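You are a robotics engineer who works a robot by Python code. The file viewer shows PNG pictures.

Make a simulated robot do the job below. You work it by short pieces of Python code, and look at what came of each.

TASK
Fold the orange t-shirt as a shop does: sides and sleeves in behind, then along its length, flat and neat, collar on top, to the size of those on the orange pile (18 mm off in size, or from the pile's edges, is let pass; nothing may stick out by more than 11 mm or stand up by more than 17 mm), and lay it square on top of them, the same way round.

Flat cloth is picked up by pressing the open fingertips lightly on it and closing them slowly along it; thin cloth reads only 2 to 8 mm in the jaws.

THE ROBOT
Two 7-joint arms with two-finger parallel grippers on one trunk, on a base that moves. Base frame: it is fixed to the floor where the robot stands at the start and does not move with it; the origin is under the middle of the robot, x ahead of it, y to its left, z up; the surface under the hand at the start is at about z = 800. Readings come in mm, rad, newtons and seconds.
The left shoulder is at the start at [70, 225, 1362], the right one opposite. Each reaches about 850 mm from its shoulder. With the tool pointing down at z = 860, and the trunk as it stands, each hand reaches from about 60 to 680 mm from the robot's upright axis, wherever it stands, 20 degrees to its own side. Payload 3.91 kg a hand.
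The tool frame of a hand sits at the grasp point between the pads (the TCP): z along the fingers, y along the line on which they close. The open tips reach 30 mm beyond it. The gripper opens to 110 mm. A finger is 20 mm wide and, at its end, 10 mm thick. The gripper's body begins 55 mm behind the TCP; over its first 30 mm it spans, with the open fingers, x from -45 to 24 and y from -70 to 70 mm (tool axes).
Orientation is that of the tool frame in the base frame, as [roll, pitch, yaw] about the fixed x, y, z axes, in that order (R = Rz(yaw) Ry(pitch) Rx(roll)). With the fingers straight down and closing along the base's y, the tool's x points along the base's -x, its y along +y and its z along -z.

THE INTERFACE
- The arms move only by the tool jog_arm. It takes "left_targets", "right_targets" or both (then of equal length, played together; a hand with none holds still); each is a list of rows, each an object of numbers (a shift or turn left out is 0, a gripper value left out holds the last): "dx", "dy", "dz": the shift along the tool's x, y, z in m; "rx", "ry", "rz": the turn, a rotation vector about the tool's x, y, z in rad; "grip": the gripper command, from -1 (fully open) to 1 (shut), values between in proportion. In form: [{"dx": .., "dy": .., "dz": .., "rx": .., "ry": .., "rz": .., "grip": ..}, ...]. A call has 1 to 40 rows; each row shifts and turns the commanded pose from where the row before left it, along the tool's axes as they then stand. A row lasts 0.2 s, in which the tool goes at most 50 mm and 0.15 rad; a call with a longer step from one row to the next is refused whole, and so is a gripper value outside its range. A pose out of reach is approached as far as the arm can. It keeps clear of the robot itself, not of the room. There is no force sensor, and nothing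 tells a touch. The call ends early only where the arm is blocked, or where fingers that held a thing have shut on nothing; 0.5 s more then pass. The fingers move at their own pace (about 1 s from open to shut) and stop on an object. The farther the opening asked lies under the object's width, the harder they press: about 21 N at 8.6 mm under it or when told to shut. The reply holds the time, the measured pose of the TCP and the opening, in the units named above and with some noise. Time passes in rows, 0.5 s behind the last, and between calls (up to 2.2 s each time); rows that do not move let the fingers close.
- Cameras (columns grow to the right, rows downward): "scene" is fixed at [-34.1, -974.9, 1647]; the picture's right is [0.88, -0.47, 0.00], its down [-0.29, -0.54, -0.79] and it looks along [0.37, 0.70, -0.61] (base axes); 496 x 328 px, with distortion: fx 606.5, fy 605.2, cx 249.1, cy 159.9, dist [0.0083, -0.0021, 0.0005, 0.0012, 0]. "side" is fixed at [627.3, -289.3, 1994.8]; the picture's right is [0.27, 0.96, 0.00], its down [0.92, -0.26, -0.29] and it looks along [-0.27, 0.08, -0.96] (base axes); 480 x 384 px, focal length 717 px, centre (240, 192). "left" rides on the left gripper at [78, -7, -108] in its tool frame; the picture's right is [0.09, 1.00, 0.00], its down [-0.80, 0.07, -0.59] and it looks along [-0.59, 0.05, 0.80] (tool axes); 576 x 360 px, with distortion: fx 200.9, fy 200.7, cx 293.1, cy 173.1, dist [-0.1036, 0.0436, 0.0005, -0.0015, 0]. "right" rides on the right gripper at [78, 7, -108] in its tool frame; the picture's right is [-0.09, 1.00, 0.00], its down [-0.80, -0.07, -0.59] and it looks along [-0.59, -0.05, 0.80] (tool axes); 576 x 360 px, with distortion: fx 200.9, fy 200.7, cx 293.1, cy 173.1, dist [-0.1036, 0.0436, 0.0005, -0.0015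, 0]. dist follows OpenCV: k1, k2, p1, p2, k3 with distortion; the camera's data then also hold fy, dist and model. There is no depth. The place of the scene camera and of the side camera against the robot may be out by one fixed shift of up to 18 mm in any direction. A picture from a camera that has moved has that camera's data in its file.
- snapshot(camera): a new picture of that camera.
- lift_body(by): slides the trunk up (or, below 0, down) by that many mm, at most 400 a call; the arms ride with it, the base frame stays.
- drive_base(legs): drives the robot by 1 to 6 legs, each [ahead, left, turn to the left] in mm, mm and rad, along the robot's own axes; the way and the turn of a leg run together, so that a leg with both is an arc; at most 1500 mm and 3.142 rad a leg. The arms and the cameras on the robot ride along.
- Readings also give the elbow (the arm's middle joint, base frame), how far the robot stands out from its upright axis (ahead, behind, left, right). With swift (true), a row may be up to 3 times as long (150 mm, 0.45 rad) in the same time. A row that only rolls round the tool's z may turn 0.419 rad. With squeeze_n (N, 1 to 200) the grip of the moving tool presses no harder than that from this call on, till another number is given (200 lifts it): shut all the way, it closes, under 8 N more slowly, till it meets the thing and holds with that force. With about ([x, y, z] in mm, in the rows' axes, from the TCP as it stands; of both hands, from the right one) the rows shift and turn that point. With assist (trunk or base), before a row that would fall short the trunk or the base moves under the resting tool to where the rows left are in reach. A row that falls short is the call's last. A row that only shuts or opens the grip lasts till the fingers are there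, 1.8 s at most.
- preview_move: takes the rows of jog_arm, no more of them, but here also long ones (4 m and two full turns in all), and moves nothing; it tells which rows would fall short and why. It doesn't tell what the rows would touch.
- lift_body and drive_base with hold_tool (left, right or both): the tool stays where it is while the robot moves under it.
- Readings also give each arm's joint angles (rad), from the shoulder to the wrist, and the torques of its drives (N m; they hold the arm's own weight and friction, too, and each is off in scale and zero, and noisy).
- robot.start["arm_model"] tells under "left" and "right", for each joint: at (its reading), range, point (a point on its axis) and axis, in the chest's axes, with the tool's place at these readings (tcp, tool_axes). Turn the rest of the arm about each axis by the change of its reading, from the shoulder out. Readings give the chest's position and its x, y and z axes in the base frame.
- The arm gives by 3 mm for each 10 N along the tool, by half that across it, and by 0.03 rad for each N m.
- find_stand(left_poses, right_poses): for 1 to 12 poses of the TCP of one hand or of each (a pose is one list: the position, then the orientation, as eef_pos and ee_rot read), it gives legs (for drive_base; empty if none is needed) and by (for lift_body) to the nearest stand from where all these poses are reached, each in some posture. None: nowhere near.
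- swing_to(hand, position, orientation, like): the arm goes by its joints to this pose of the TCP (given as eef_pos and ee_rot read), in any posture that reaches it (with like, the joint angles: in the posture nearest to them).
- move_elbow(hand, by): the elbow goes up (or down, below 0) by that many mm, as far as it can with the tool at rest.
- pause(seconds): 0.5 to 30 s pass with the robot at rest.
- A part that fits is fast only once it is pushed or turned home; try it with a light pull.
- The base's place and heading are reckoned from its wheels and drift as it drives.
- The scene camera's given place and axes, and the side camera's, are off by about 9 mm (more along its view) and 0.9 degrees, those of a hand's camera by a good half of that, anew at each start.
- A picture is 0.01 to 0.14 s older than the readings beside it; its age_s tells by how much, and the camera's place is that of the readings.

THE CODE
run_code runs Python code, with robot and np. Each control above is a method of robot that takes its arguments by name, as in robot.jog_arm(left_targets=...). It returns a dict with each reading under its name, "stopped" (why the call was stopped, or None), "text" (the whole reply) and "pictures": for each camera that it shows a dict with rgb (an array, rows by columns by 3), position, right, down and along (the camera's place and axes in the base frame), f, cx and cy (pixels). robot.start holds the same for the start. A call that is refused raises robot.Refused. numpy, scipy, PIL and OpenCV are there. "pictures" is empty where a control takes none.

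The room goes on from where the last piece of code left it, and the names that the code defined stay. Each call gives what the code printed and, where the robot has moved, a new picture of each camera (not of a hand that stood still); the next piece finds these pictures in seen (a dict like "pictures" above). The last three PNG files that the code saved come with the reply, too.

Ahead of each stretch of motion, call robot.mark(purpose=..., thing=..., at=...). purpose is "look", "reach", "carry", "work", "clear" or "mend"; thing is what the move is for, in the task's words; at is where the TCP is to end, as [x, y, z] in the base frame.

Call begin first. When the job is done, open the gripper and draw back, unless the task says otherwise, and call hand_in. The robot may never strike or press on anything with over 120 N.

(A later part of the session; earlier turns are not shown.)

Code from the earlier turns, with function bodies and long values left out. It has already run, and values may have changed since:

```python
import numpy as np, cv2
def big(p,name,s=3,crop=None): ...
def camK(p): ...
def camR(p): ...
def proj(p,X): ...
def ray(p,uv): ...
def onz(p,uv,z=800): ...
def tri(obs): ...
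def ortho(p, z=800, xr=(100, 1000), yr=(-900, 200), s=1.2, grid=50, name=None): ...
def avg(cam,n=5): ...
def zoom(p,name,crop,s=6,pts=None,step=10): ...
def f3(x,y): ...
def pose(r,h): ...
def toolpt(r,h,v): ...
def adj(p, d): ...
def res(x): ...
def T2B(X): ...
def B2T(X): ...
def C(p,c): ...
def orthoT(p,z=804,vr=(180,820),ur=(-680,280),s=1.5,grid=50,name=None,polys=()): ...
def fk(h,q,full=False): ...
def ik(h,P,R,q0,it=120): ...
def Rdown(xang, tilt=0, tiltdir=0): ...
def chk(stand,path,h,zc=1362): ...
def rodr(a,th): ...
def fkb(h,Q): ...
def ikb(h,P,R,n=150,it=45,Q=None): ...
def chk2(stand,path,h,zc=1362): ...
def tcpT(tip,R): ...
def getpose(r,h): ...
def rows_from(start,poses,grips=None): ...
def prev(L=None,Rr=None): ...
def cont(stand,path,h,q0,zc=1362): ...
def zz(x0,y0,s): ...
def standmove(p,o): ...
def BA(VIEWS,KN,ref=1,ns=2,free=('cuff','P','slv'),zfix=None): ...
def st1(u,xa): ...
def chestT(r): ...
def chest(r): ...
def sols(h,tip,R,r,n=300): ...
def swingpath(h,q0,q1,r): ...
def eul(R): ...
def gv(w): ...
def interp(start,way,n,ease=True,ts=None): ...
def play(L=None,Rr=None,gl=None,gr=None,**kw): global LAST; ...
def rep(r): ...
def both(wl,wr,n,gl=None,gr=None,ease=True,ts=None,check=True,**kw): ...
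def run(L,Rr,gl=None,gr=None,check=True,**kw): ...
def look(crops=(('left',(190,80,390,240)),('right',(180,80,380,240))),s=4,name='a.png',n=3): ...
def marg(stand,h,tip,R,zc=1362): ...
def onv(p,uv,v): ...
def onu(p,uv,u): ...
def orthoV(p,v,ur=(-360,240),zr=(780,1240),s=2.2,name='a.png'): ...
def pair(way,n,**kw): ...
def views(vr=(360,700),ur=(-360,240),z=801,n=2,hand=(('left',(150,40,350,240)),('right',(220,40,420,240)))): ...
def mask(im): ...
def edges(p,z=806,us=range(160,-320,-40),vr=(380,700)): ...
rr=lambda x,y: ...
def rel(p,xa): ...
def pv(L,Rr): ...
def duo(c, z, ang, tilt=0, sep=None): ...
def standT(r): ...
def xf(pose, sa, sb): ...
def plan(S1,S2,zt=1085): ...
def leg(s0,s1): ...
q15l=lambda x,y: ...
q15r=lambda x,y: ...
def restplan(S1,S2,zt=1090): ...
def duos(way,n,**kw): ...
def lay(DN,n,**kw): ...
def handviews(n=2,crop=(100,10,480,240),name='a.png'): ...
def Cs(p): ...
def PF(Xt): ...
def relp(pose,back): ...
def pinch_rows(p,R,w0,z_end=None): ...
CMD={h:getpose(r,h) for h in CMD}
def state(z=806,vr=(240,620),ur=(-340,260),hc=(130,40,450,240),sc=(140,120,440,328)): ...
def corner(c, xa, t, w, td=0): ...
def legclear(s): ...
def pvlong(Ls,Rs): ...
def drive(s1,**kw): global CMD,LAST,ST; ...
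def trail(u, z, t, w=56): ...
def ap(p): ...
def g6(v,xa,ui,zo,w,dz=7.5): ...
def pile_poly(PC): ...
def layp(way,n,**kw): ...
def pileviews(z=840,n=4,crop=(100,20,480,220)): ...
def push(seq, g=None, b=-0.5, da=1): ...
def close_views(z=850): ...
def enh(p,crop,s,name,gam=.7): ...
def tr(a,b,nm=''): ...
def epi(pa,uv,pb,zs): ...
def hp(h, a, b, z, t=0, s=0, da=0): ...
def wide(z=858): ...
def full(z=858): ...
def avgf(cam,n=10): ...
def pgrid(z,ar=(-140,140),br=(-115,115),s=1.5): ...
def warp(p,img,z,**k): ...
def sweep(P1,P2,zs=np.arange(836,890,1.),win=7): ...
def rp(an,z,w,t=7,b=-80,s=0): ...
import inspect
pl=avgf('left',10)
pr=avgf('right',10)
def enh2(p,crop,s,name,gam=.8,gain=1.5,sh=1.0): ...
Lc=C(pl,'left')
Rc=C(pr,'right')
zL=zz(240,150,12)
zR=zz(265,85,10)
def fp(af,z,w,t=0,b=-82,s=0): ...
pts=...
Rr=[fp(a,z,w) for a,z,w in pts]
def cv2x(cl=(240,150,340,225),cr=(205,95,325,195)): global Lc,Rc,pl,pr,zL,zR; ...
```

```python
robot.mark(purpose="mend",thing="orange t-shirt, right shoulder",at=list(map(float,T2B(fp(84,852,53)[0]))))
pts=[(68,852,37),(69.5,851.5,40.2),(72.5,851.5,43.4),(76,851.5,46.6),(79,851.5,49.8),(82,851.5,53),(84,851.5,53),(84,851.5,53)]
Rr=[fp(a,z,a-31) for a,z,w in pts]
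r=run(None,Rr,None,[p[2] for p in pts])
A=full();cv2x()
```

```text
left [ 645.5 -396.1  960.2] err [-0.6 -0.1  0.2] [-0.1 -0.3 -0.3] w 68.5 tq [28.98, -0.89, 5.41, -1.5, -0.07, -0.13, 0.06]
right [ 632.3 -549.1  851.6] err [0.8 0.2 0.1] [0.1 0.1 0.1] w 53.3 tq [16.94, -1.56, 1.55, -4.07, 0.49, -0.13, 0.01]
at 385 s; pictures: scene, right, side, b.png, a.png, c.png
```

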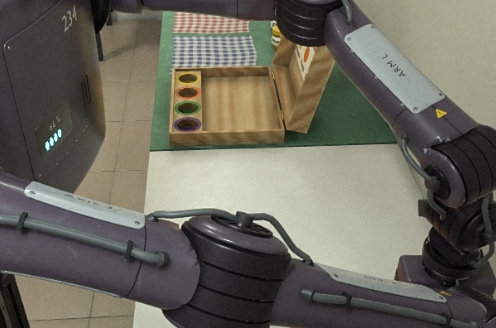

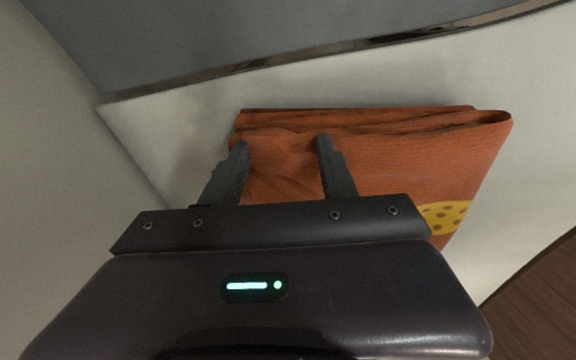

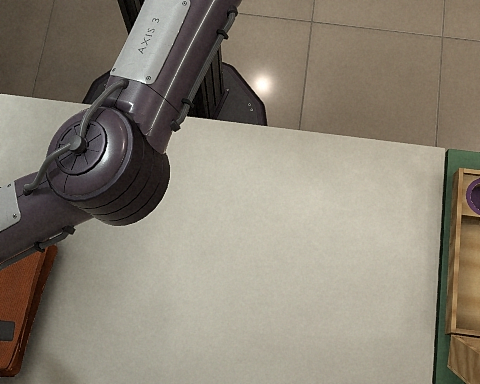

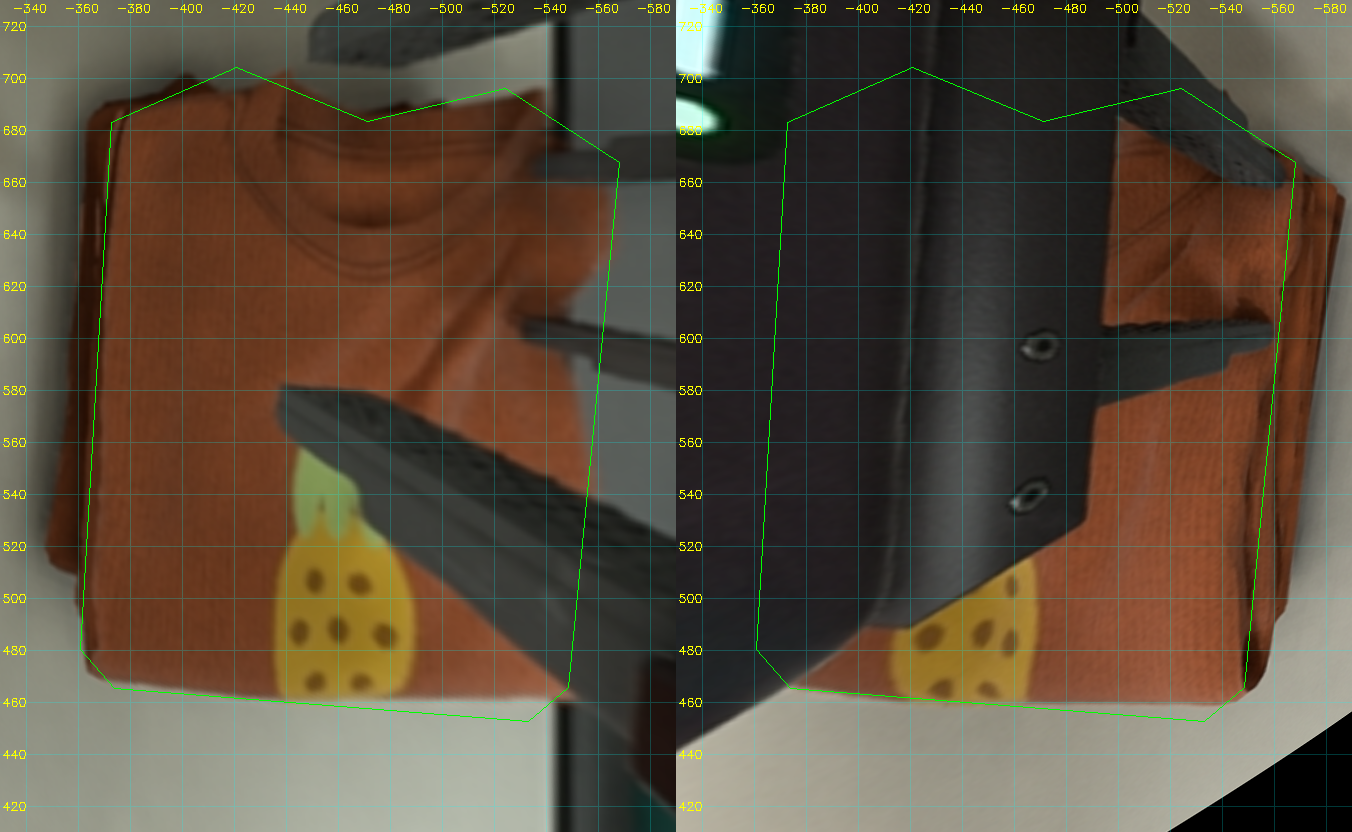

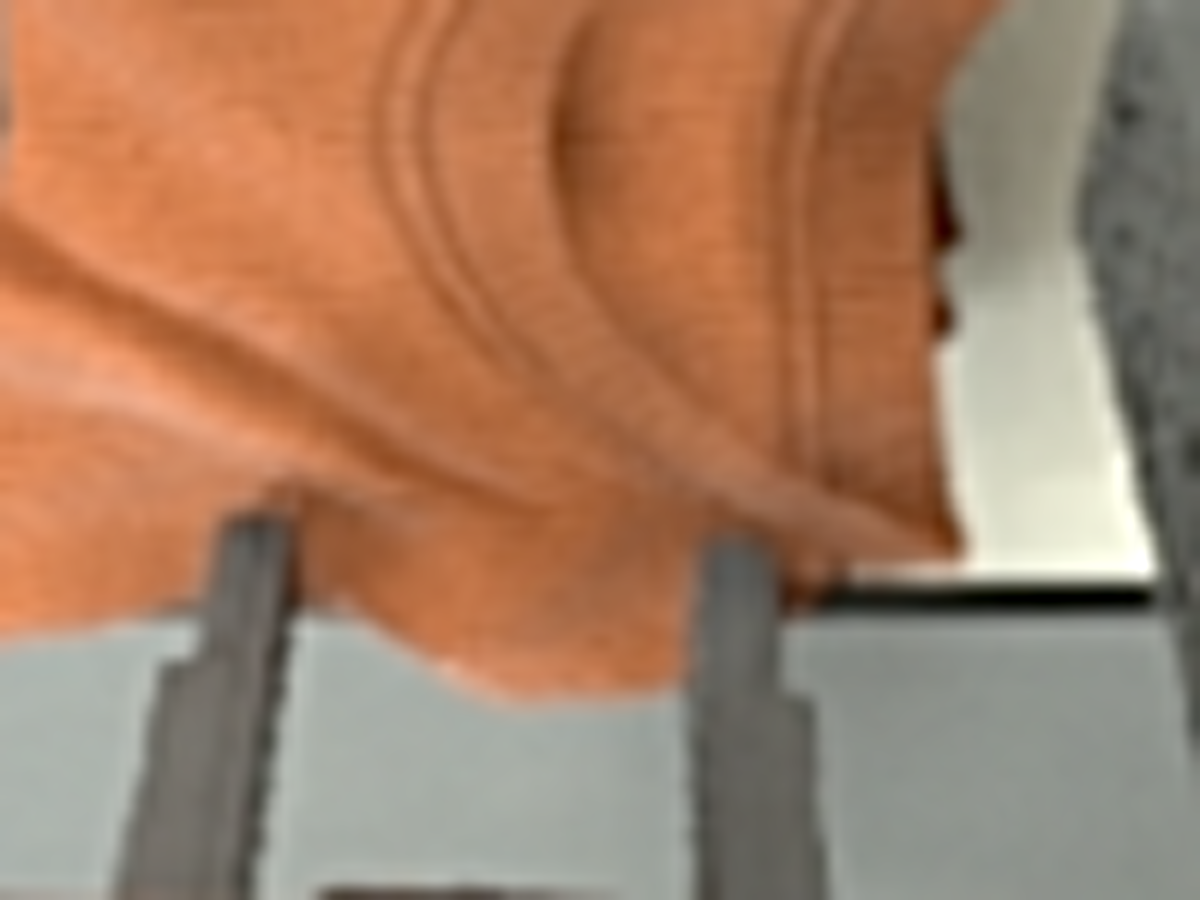

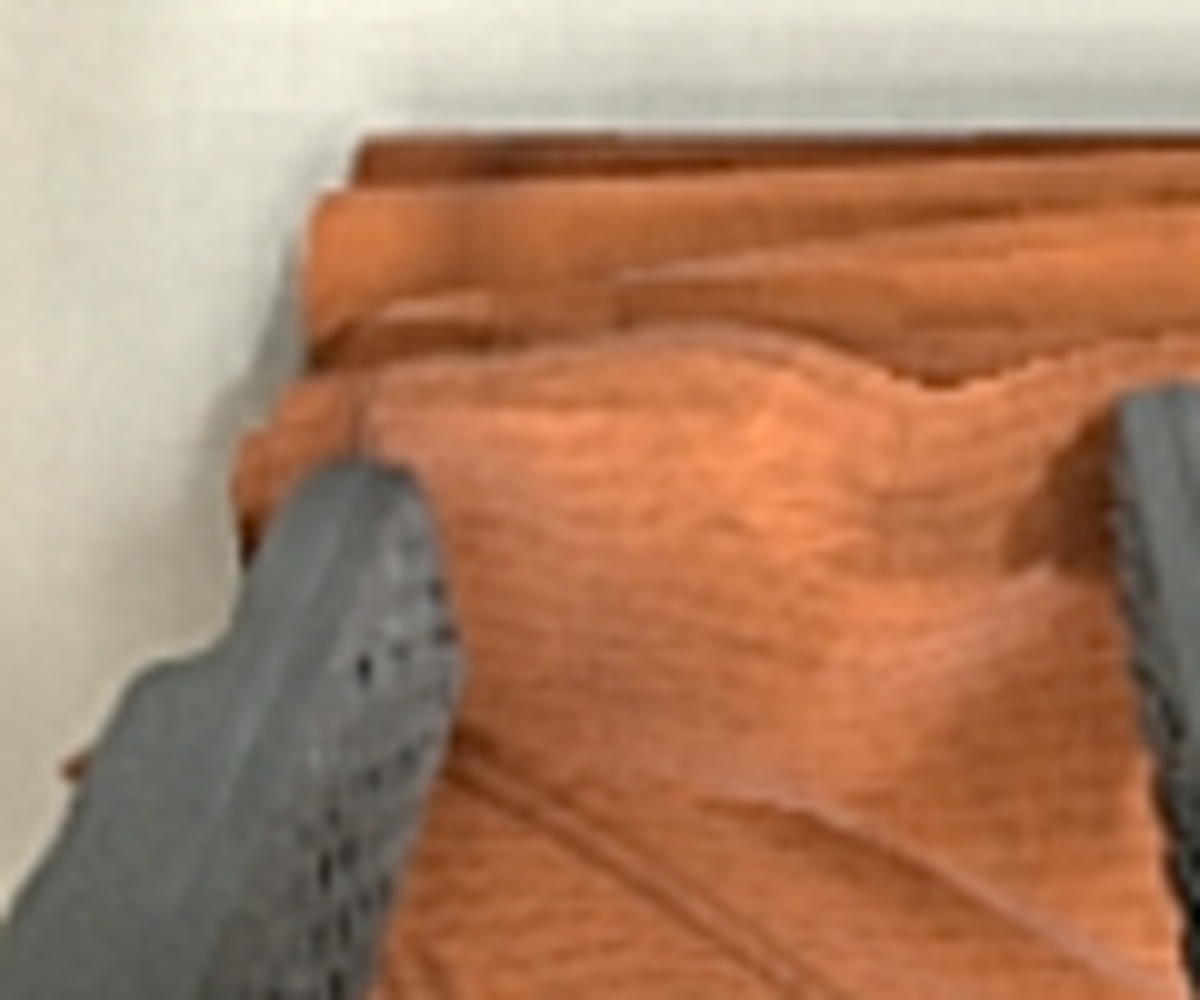

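```python
robot.mark(purpose="mend",thing="orange t-shirt, right shoulder",at=list(map(float,T2B(fp(87.5,851.5,56.5)[0]))))
pts=[(85,851.5,54,56.7),(87.5,851.5,56.5,56.7),(87.5,851.5,56.5,56.7),(87.5,855,56.5,56.7),(87.5,863,56.5,56.7),(87,876,56.5,56.7)]
Rr=[fp(a,z,w) for a,z,w,g in pts]
Rr+=interp(Rr[-1],[hp('right',40,-80,925)],4)
r=run(None,Rr,None,[p[3] for p in pts]+[56.7]*4)
A=full()
```

```text
left [ 645.7 -396.4  960. ] err [-0.4 -0.4  0. ] [-0.1 -0.2 -0.3] w 68.5 tq [29.73, -0.33, 5.57, -1.64, -0.12, -0.15, 0.05]
right [ 614.7 -546.1  924.4] err [ 0.4 -0.2 -0.6] [0.1 0.  0.1] w 56.2 tq [18.05, -0.38, 4.76, -2.45, 0.11, 0.02, 0.03]
at 388 s; pictures: scene, right, side, b.png, a.png, c.png
```

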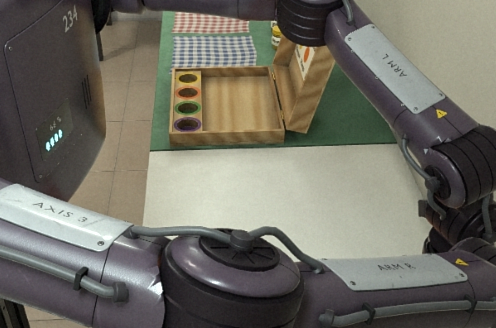

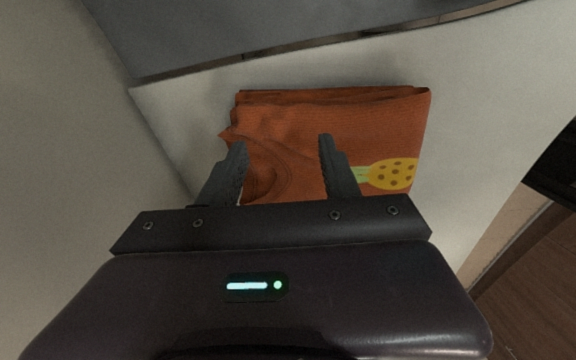

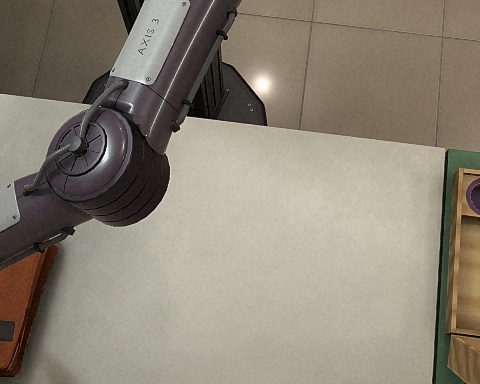

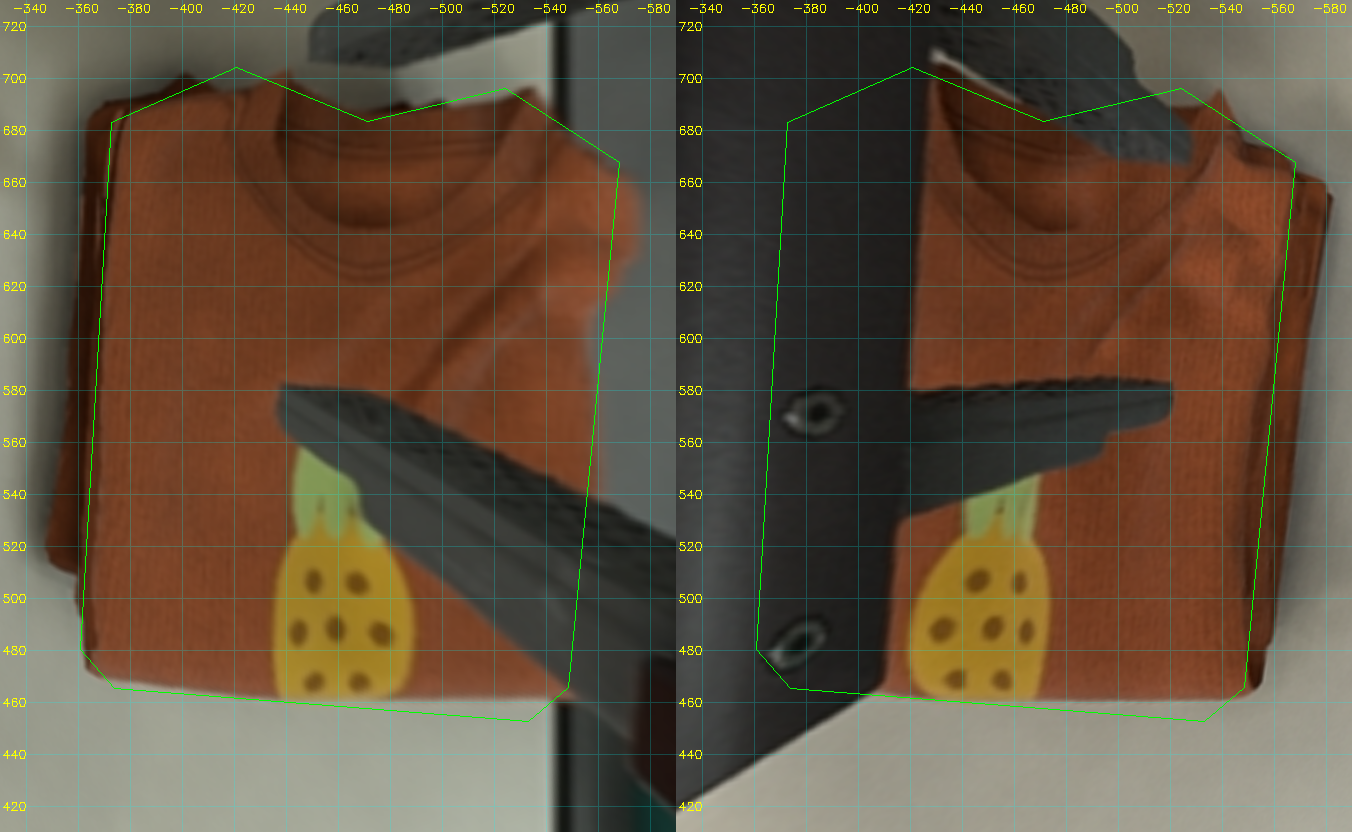

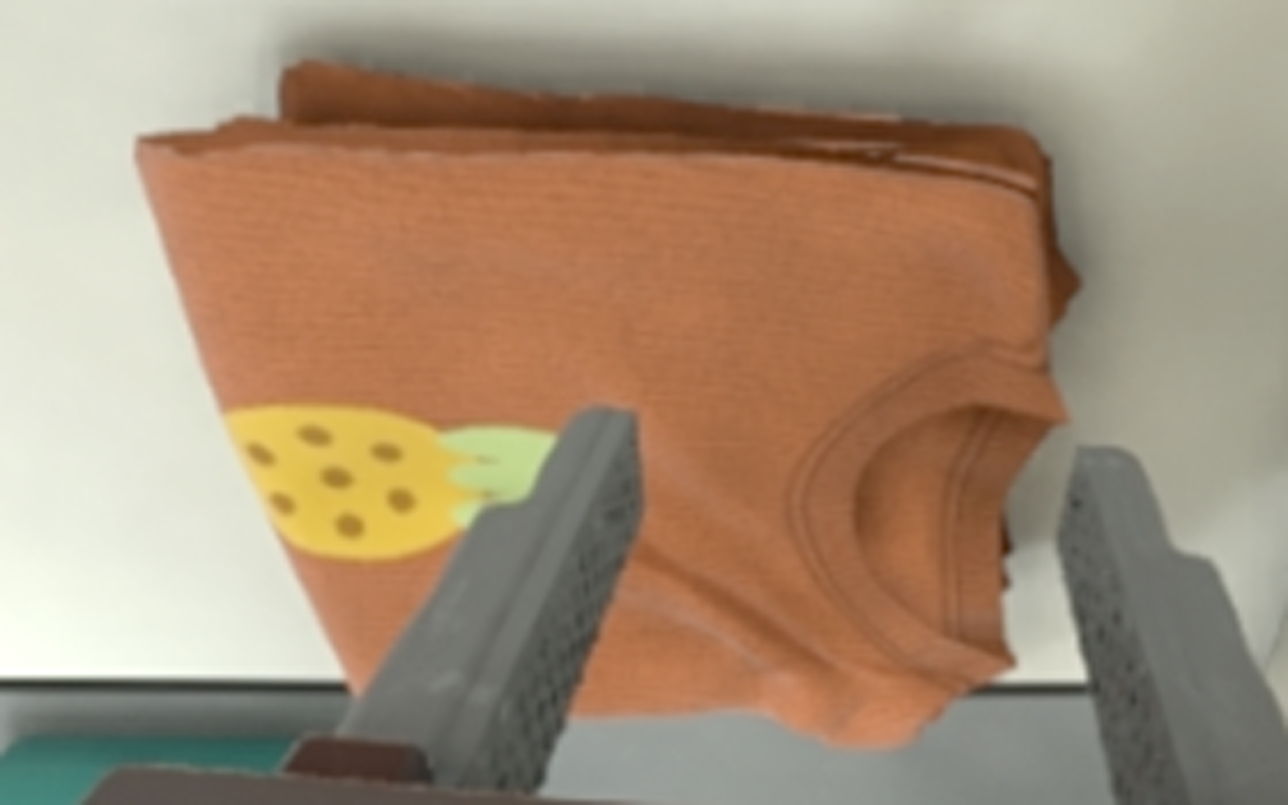

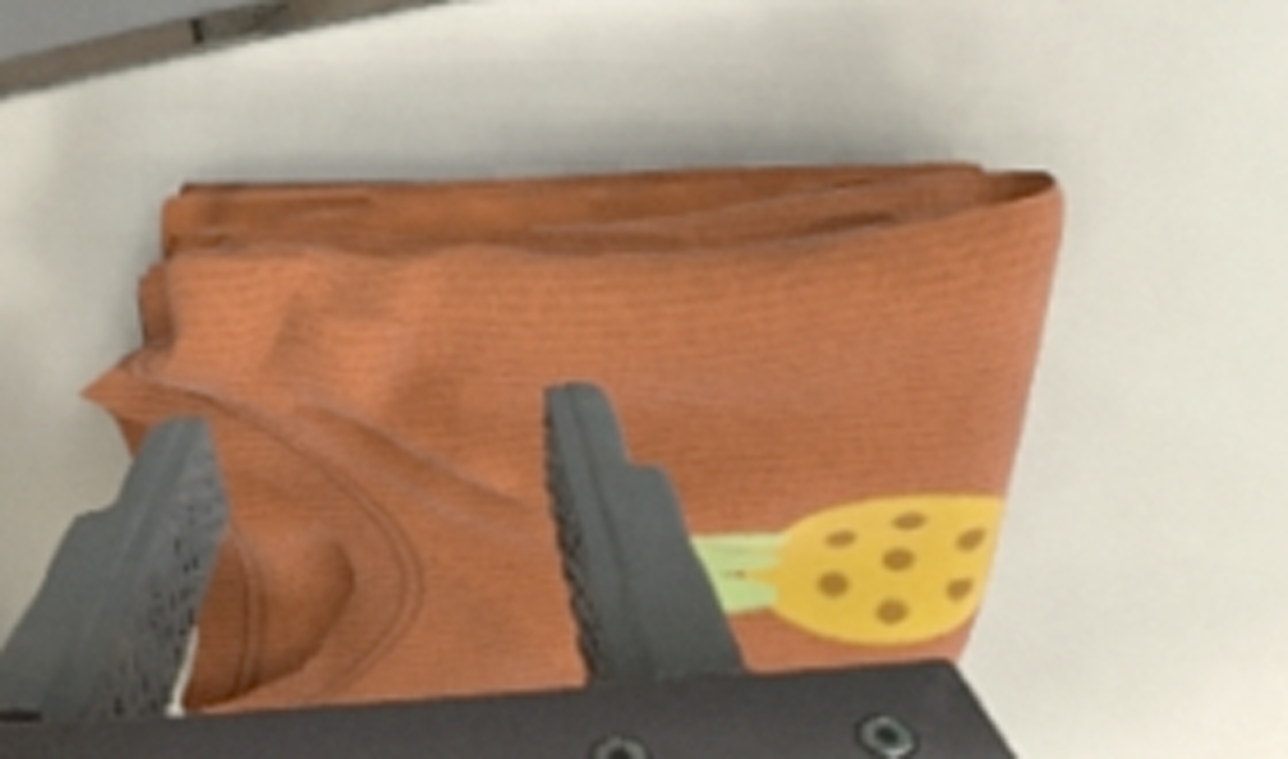

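```python
cv2x(cr=(208,80,328,180))
```

```text
at 388 s; pictures: a.png, c.png
```

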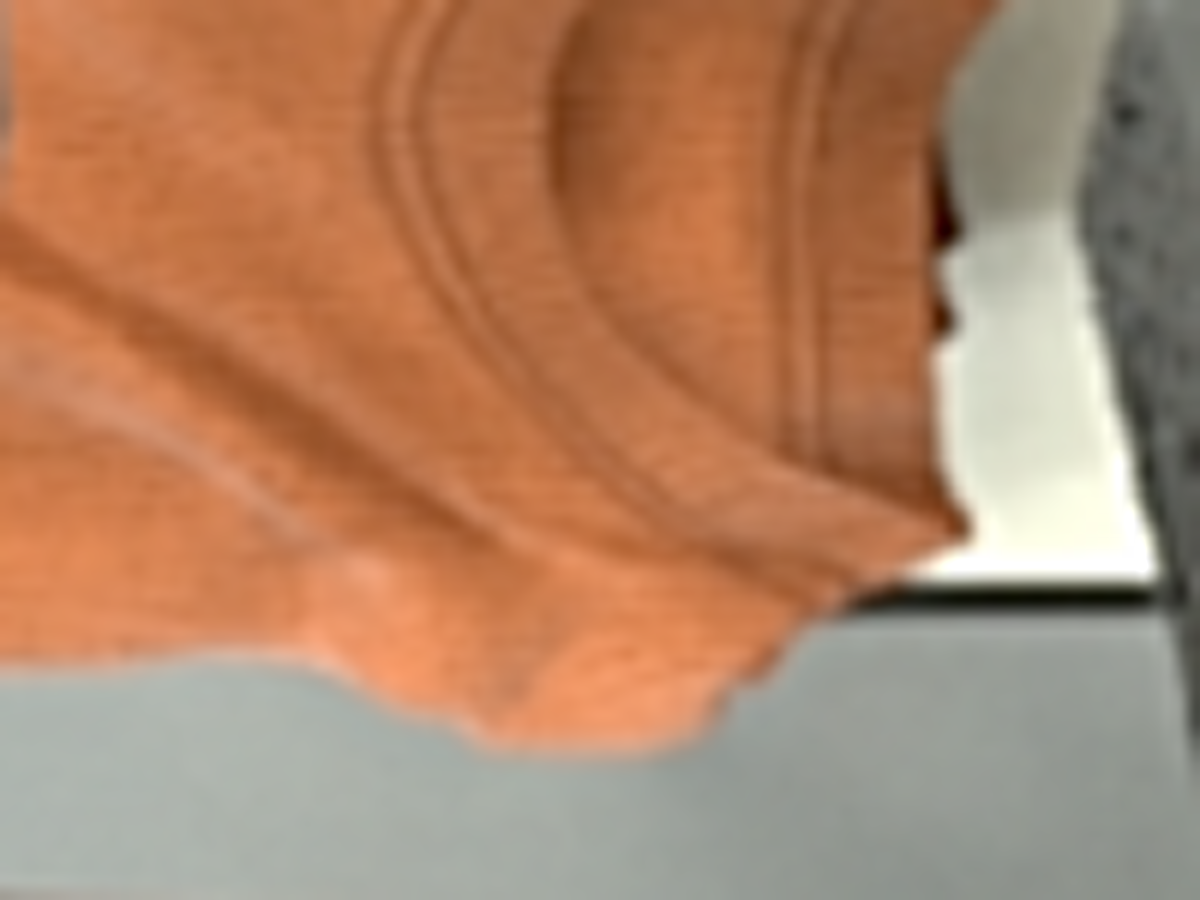

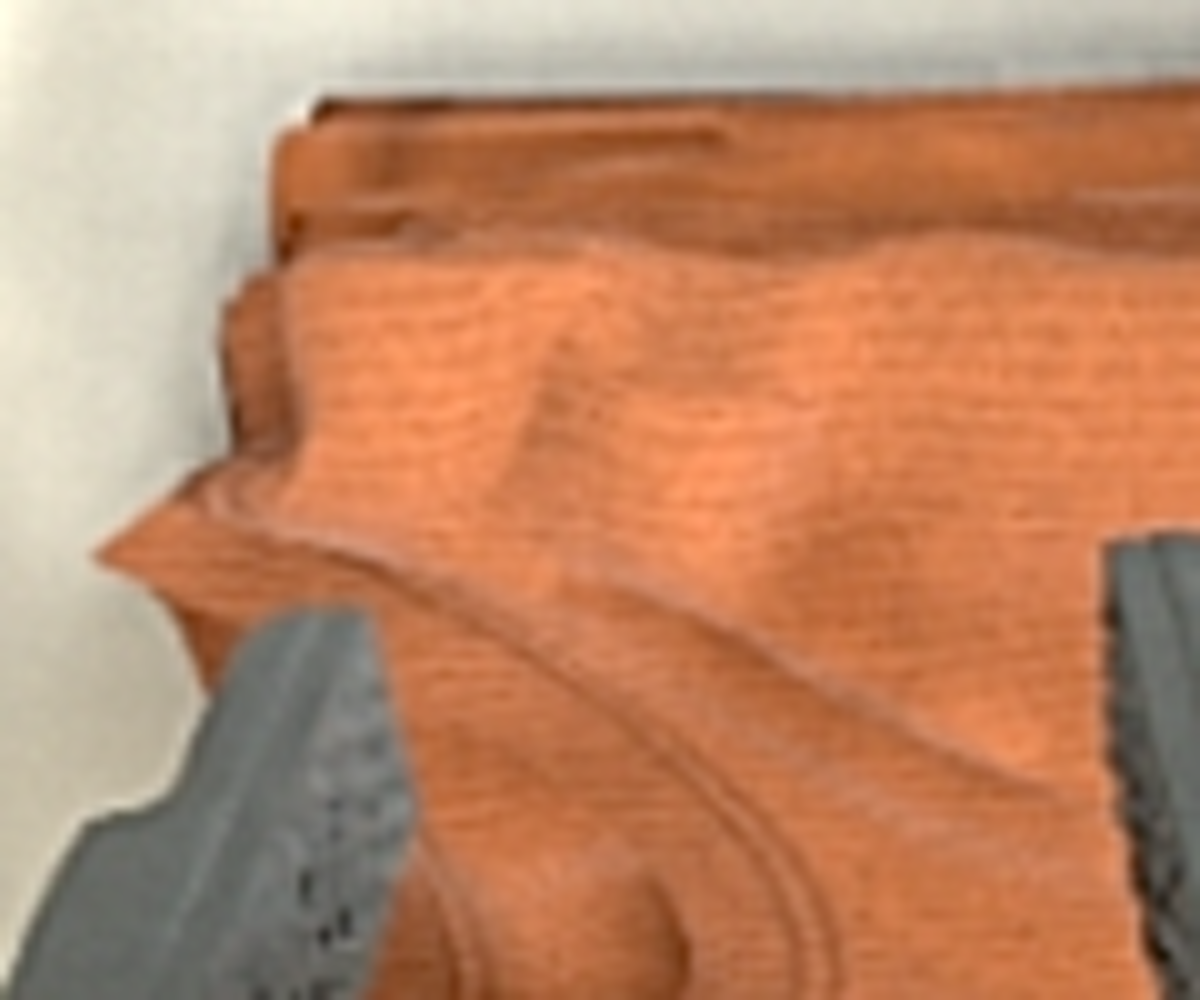

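```python
tr((970,535),(93,557),'collar tip')
tr((720,715),(292,275),'shoulder corner')
tr((775,670),(228,310),'hem corner')
tr((835,605),(210,480),'collar seam end')
tr((520,745),(580,260),'side crest')
tr((640,750),(400,265),'side crest2')
tr((240,650),(960,240),'dent')
tr((560,620),(540,430),'shade')
tr((520,550),(570,560),'valley end')
tr((700,540),(380,570),'seam pt')
tr((550,130),(690,950),'front collar edge mid')
tr((400,130),(820,980),'front collar seam mid')
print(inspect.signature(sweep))
```

```text
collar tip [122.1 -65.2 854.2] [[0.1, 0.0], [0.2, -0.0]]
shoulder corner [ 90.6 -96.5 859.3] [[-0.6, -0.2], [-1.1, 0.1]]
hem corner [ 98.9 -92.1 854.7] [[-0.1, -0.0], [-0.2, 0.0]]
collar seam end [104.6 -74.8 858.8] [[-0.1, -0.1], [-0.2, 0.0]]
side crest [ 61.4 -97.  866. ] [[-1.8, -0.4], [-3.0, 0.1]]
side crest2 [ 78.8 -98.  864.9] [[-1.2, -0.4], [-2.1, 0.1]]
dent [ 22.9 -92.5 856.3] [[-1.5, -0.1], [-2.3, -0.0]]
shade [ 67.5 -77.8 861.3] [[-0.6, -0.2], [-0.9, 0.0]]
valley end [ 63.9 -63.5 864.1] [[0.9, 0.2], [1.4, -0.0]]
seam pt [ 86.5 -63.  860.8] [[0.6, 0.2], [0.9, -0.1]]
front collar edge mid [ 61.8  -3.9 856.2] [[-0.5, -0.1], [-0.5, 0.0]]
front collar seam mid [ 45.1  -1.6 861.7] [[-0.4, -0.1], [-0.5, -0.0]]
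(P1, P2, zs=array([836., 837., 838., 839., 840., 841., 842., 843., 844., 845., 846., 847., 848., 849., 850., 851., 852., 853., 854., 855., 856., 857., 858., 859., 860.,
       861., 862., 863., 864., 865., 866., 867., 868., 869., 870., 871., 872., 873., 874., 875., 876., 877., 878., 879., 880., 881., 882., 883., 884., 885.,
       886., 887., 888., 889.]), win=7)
at 388 s; pictures: none, as the robot has not moved
```

```python
pl=avgf('left',10);ps=avgf('side',10)
enh2(pl,(115,52,345,112),6,'a.png',gain=1.7,sh=.7)
enh2(ps,(0,230,80,384),7,'c.png',gain=1.7,sh=.7)
Lc=C(pl,'left');Sc=C(ps,'side')
print(PF(B2T(Lc['position'])),PF(B2T(Sc['position'])))
```

```text
[[  59.3  150.1 1087.3]] [[  60.   449.2 1984.4]]
at 388 s; pictures: a.png, c.png
```

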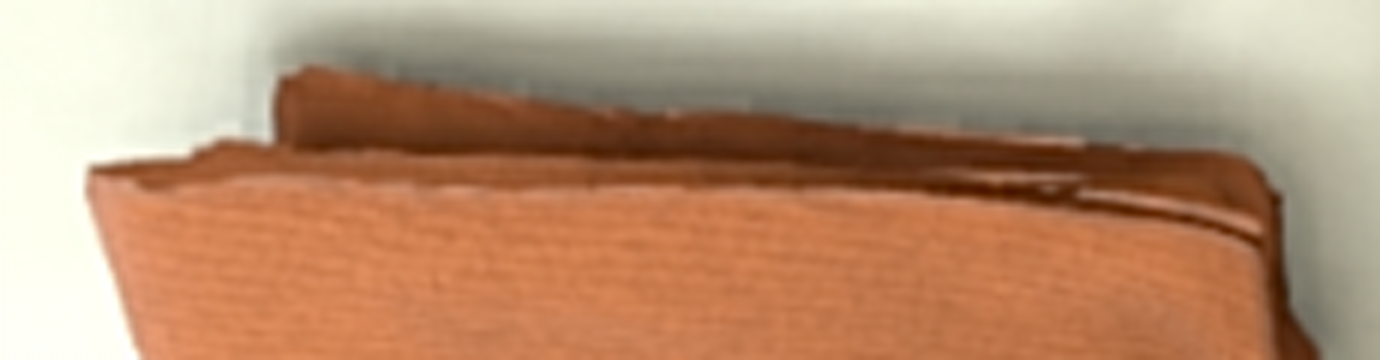

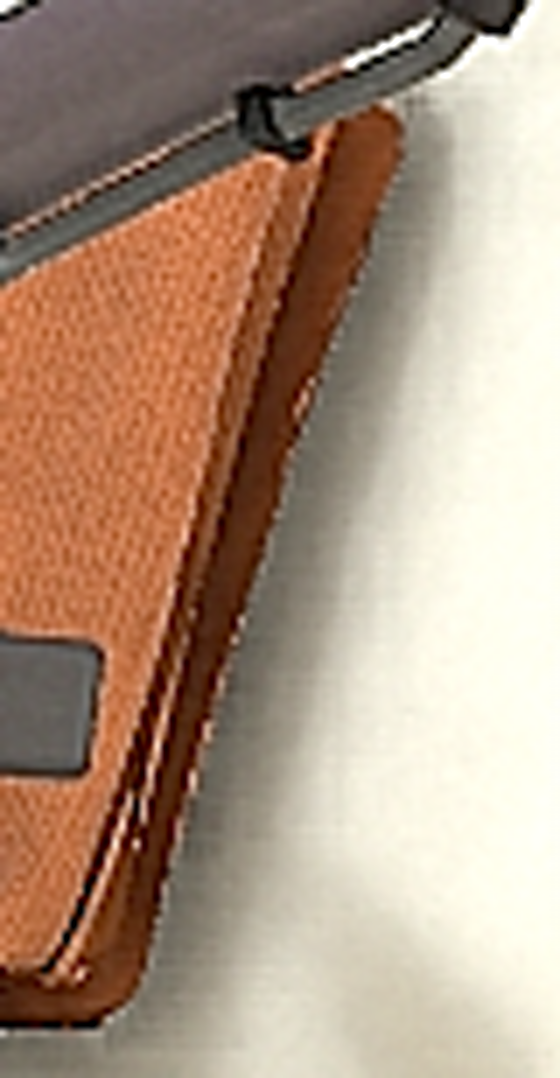

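```python
zL=zz(115,52,6)
def P1(px,z,cam=None,zf=None): 
    X=onz(cam or Lc,(zf or zL)(*px),z)[0];return PF(B2T(X))[0]
print('top edge');
for px in ((92,178),(150,190),(300,178),(500,190),(700,186),(900,195),(1100,210),(1200,228),(1260,255)): print(px,P1(px,855))
print('bottom half edge')
for px in ((92,168),(220,143),(350,150),(500,153),(700,157),(900,168),(1000,175),(1100,188),(1200,205),(1260,225)): print(px,P1(px,840))
print('pile top edge')
for px in ((1000,173),(1100,172),(1250,190)): print(px,P1(px,828))
print('pile bottom edge')
for px in ((310,68),(600,115),(900,128),(1240,155)): print(px,P1(px,808))
```

```text
top edge
(92, 178) [-117.9   88.5  855. ]
(150, 190) [-107.7   87.1  855. ]
(300, 178) [-78.4  90.9 855. ]
(500, 190) [-40.9  90.8 855. ]
(700, 186) [ -3.4  93.7 855. ]
(900, 195) [ 33.4  94.6 855. ]
(1100, 210) [ 70.3  94.8 855. ]
(1200, 228) [ 89.3  93.2 855. ]
(1260, 255) [101.3  89.3 855. ]
bottom half edge
(92, 168) [-128.6   86.4  840. ]
(220, 143) [-101.3   92.8  840. ]
(350, 150) [-75.8  92.9 840. ]
(500, 153) [-46.1  94.  840. ]
(700, 157) [ -7.   95.5 840. ]
(900, 168) [ 31.7  96.1 840. ]
(1000, 175) [ 51.1  96.2 840. ]
(1100, 188) [ 70.7  95.4 840. ]
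(1200, 205) [ 90.6  93.9 840. ]
(1260, 225) [103.   91.2 840. ]
pile top edge
(1000, 173) [ 50.7  94.  828. ]
(1100, 172) [ 70.9  95.9 828. ]
(1250, 190) [101.9  95.2 828. ]
pile bottom edge
(310, 68) [-97.7 101.7 808. ]
(600, 115) [-36.5  95.8 808. ]
(900, 128) [ 28.1  97.3 808. ]
(1240, 155) [101.8  98.  808. ]
at 388 s; pictures: none, as the robot has not moved
```

```python
pl=avgf('left',10);pr=avgf('right',10)
enh2(pl,(125,120,235,200),10,'a.png',gain=1.5,sh=.5)
enh2(pr,(330,140,440,200),10,'b.png',gain=1.5,sh=.5)
enh2(pr,(212,76,442,136),6,'c.png',gain=1.7,sh=.7)
Lc=C(pl,'left');Rc=C(pr,'right');zL=zz(125,120,10);zR=zz(330,140,10)
PL0=pl
```

```text
at 388 s; pictures: a.png, b.png, c.png
```

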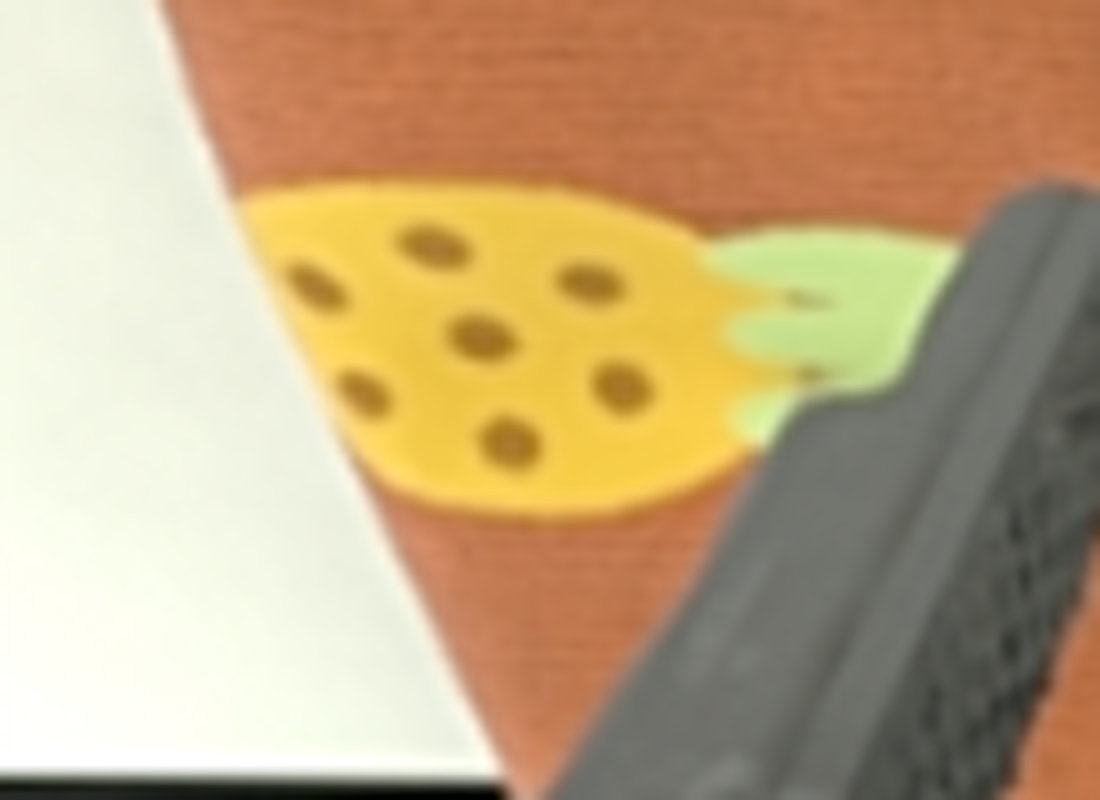

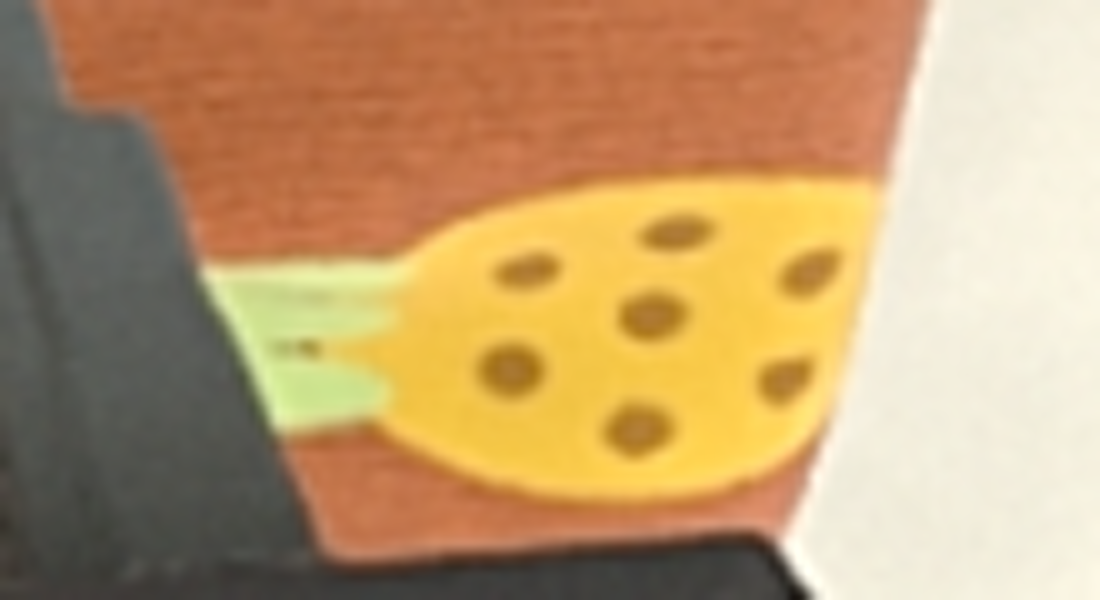

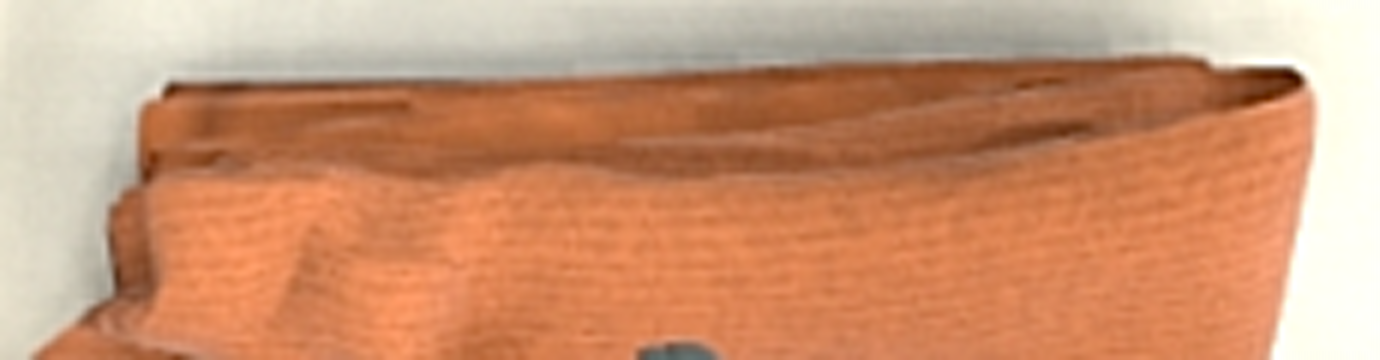

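```python
for a,b in (((433,246),(638,428)),((482,338),(652,315)),((510,442),(677,232)),((590,283),(512,370)),((622,388),(527,270)),((315,287),(785,380)),((364,394),(810,273)),((808,298),(298,348))): tr(a,b,'dot')
z2=zz(212,76,6)
print('top edge')
for px in ((155,180),(300,168),(430,180),(550,168),(700,178),(900,168),(1100,135),(1200,112),(1305,85)): print(px,P1(px,857,Rc,z2))
print('bottom half edge')
for px in ((115,205),(250,155),(620,145),(800,128),(1000,95),(1150,72),(1290,68)): print(px,P1(px,840,Rc,z2))
print('pile');
for px in ((150,105),(400,100)): print(px,P1(px,822,Rc,z2))
for px in ((170,85),(600,78),(1190,58)): print(px,P1(px,808,Rc,z2))
```

```text
dot [-89.9  16.  866. ] [[-0.1, 0.0], [-0.1, -0.0]]
dot [-89.5  -0.  862.7] [[-0.2, 0.0], [-0.2, -0.1]]
dot [-88.3 -14.9 865.8] [[-0.2, 0.0], [-0.2, -0.1]]
dot [-73.4   8.6 861. ] [[-0.2, 0.0], [-0.2, -0.1]]
dot [-72.6  -7.6 861.5] [[-0.1, 0.0], [-0.1, -0.0]]
dot [-107.4    9.1  866.8] [[-0.2, 0.0], [-0.2, -0.1]]
dot [-106.3   -7.7  866.6] [[-0.3, 0.1], [-0.3, -0.1]]
dot [-46.1   5.7 856.7] [[-0.2, 0.0], [-0.2, -0.0]]
top edge
(155, 180) [ 89.1 -97.2 857. ]
(300, 168) [ 63.6 -96.6 857. ]
(430, 180) [ 41.6 -92.3 857. ]
(550, 168) [ 20.9 -92.4 857. ]
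(700, 178) [ -4.9 -88.5 857. ]
(900, 168) [-39.9 -87.6 857. ]
(1100, 135) [-74.6 -91.  857. ]
(1200, 112) [-91.7 -93.8 857. ]
(1305, 85) [-109.2  -97.3  857. ]
bottom half edge
(115, 205) [103.1 -88.5 840. ]
(250, 155) [ 75.5 -95.  840. ]
(620, 145) [  7.3 -90.3 840. ]
(800, 128) [-25.9 -90.8 840. ]
(1000, 95) [-62.7 -94.2 840. ]
(1150, 72) [-90.2 -96.6 840. ]
(1290, 68) [-116.5  -95.6  840. ]
pile
(150, 105) [  97.1 -101.9  822. ]
(400, 100) [ 48.2 -97.7 822. ]
(170, 85) [  96.2 -102.3  808. ]
(600, 78) [  8.2 -95.  808. ]
(1190, 58) [-114.7  -90.3  808. ]
at 388 s; pictures: none, as the robot has not moved
```

```python
def pair(a,b,z,t=0,s=10): return hp('left',a,b,z,t,s),hp('right',a,-b,z,t,s)
l1,r1=pair(-55,56,915,0,8);l2,r2=pair(-73,48,880);l3,r3=pair(-73,48,844)
robot.mark(purpose="work",thing="orange t-shirt, pat the fold flat",at=list(map(float,T2B(r3[0]))))
L=interp(CMD['left'],[l1,l2],8)+interp(l2,[l3],6);Rr=interp(CMD['right'],[r1,r2],8)+interp(r2,[r3],6)
r=run(L,Rr,[56]*14,[56.5]*14)
A=full()
```

```text
left [ 510.4 -409.6  850. ] err [-1.3 -0.1  6. ] [-0.1 -0.4 -0.1] w 56.2 tq [17.31, -2.1, 3.82, 0.6, -0.12, 0.37, 0.08]
right [ 503.9 -505.5  850.7] err [-0.2 -0.3  6.7] [ 0.1 -0.4  0. ] w 55.9 tq [10.01, -0.29, 2.89, -1.23, 0.43, -0.17, -0.05]
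at 396 s; pictures: scene, right, left, side, b.png, a.png, c.png
```

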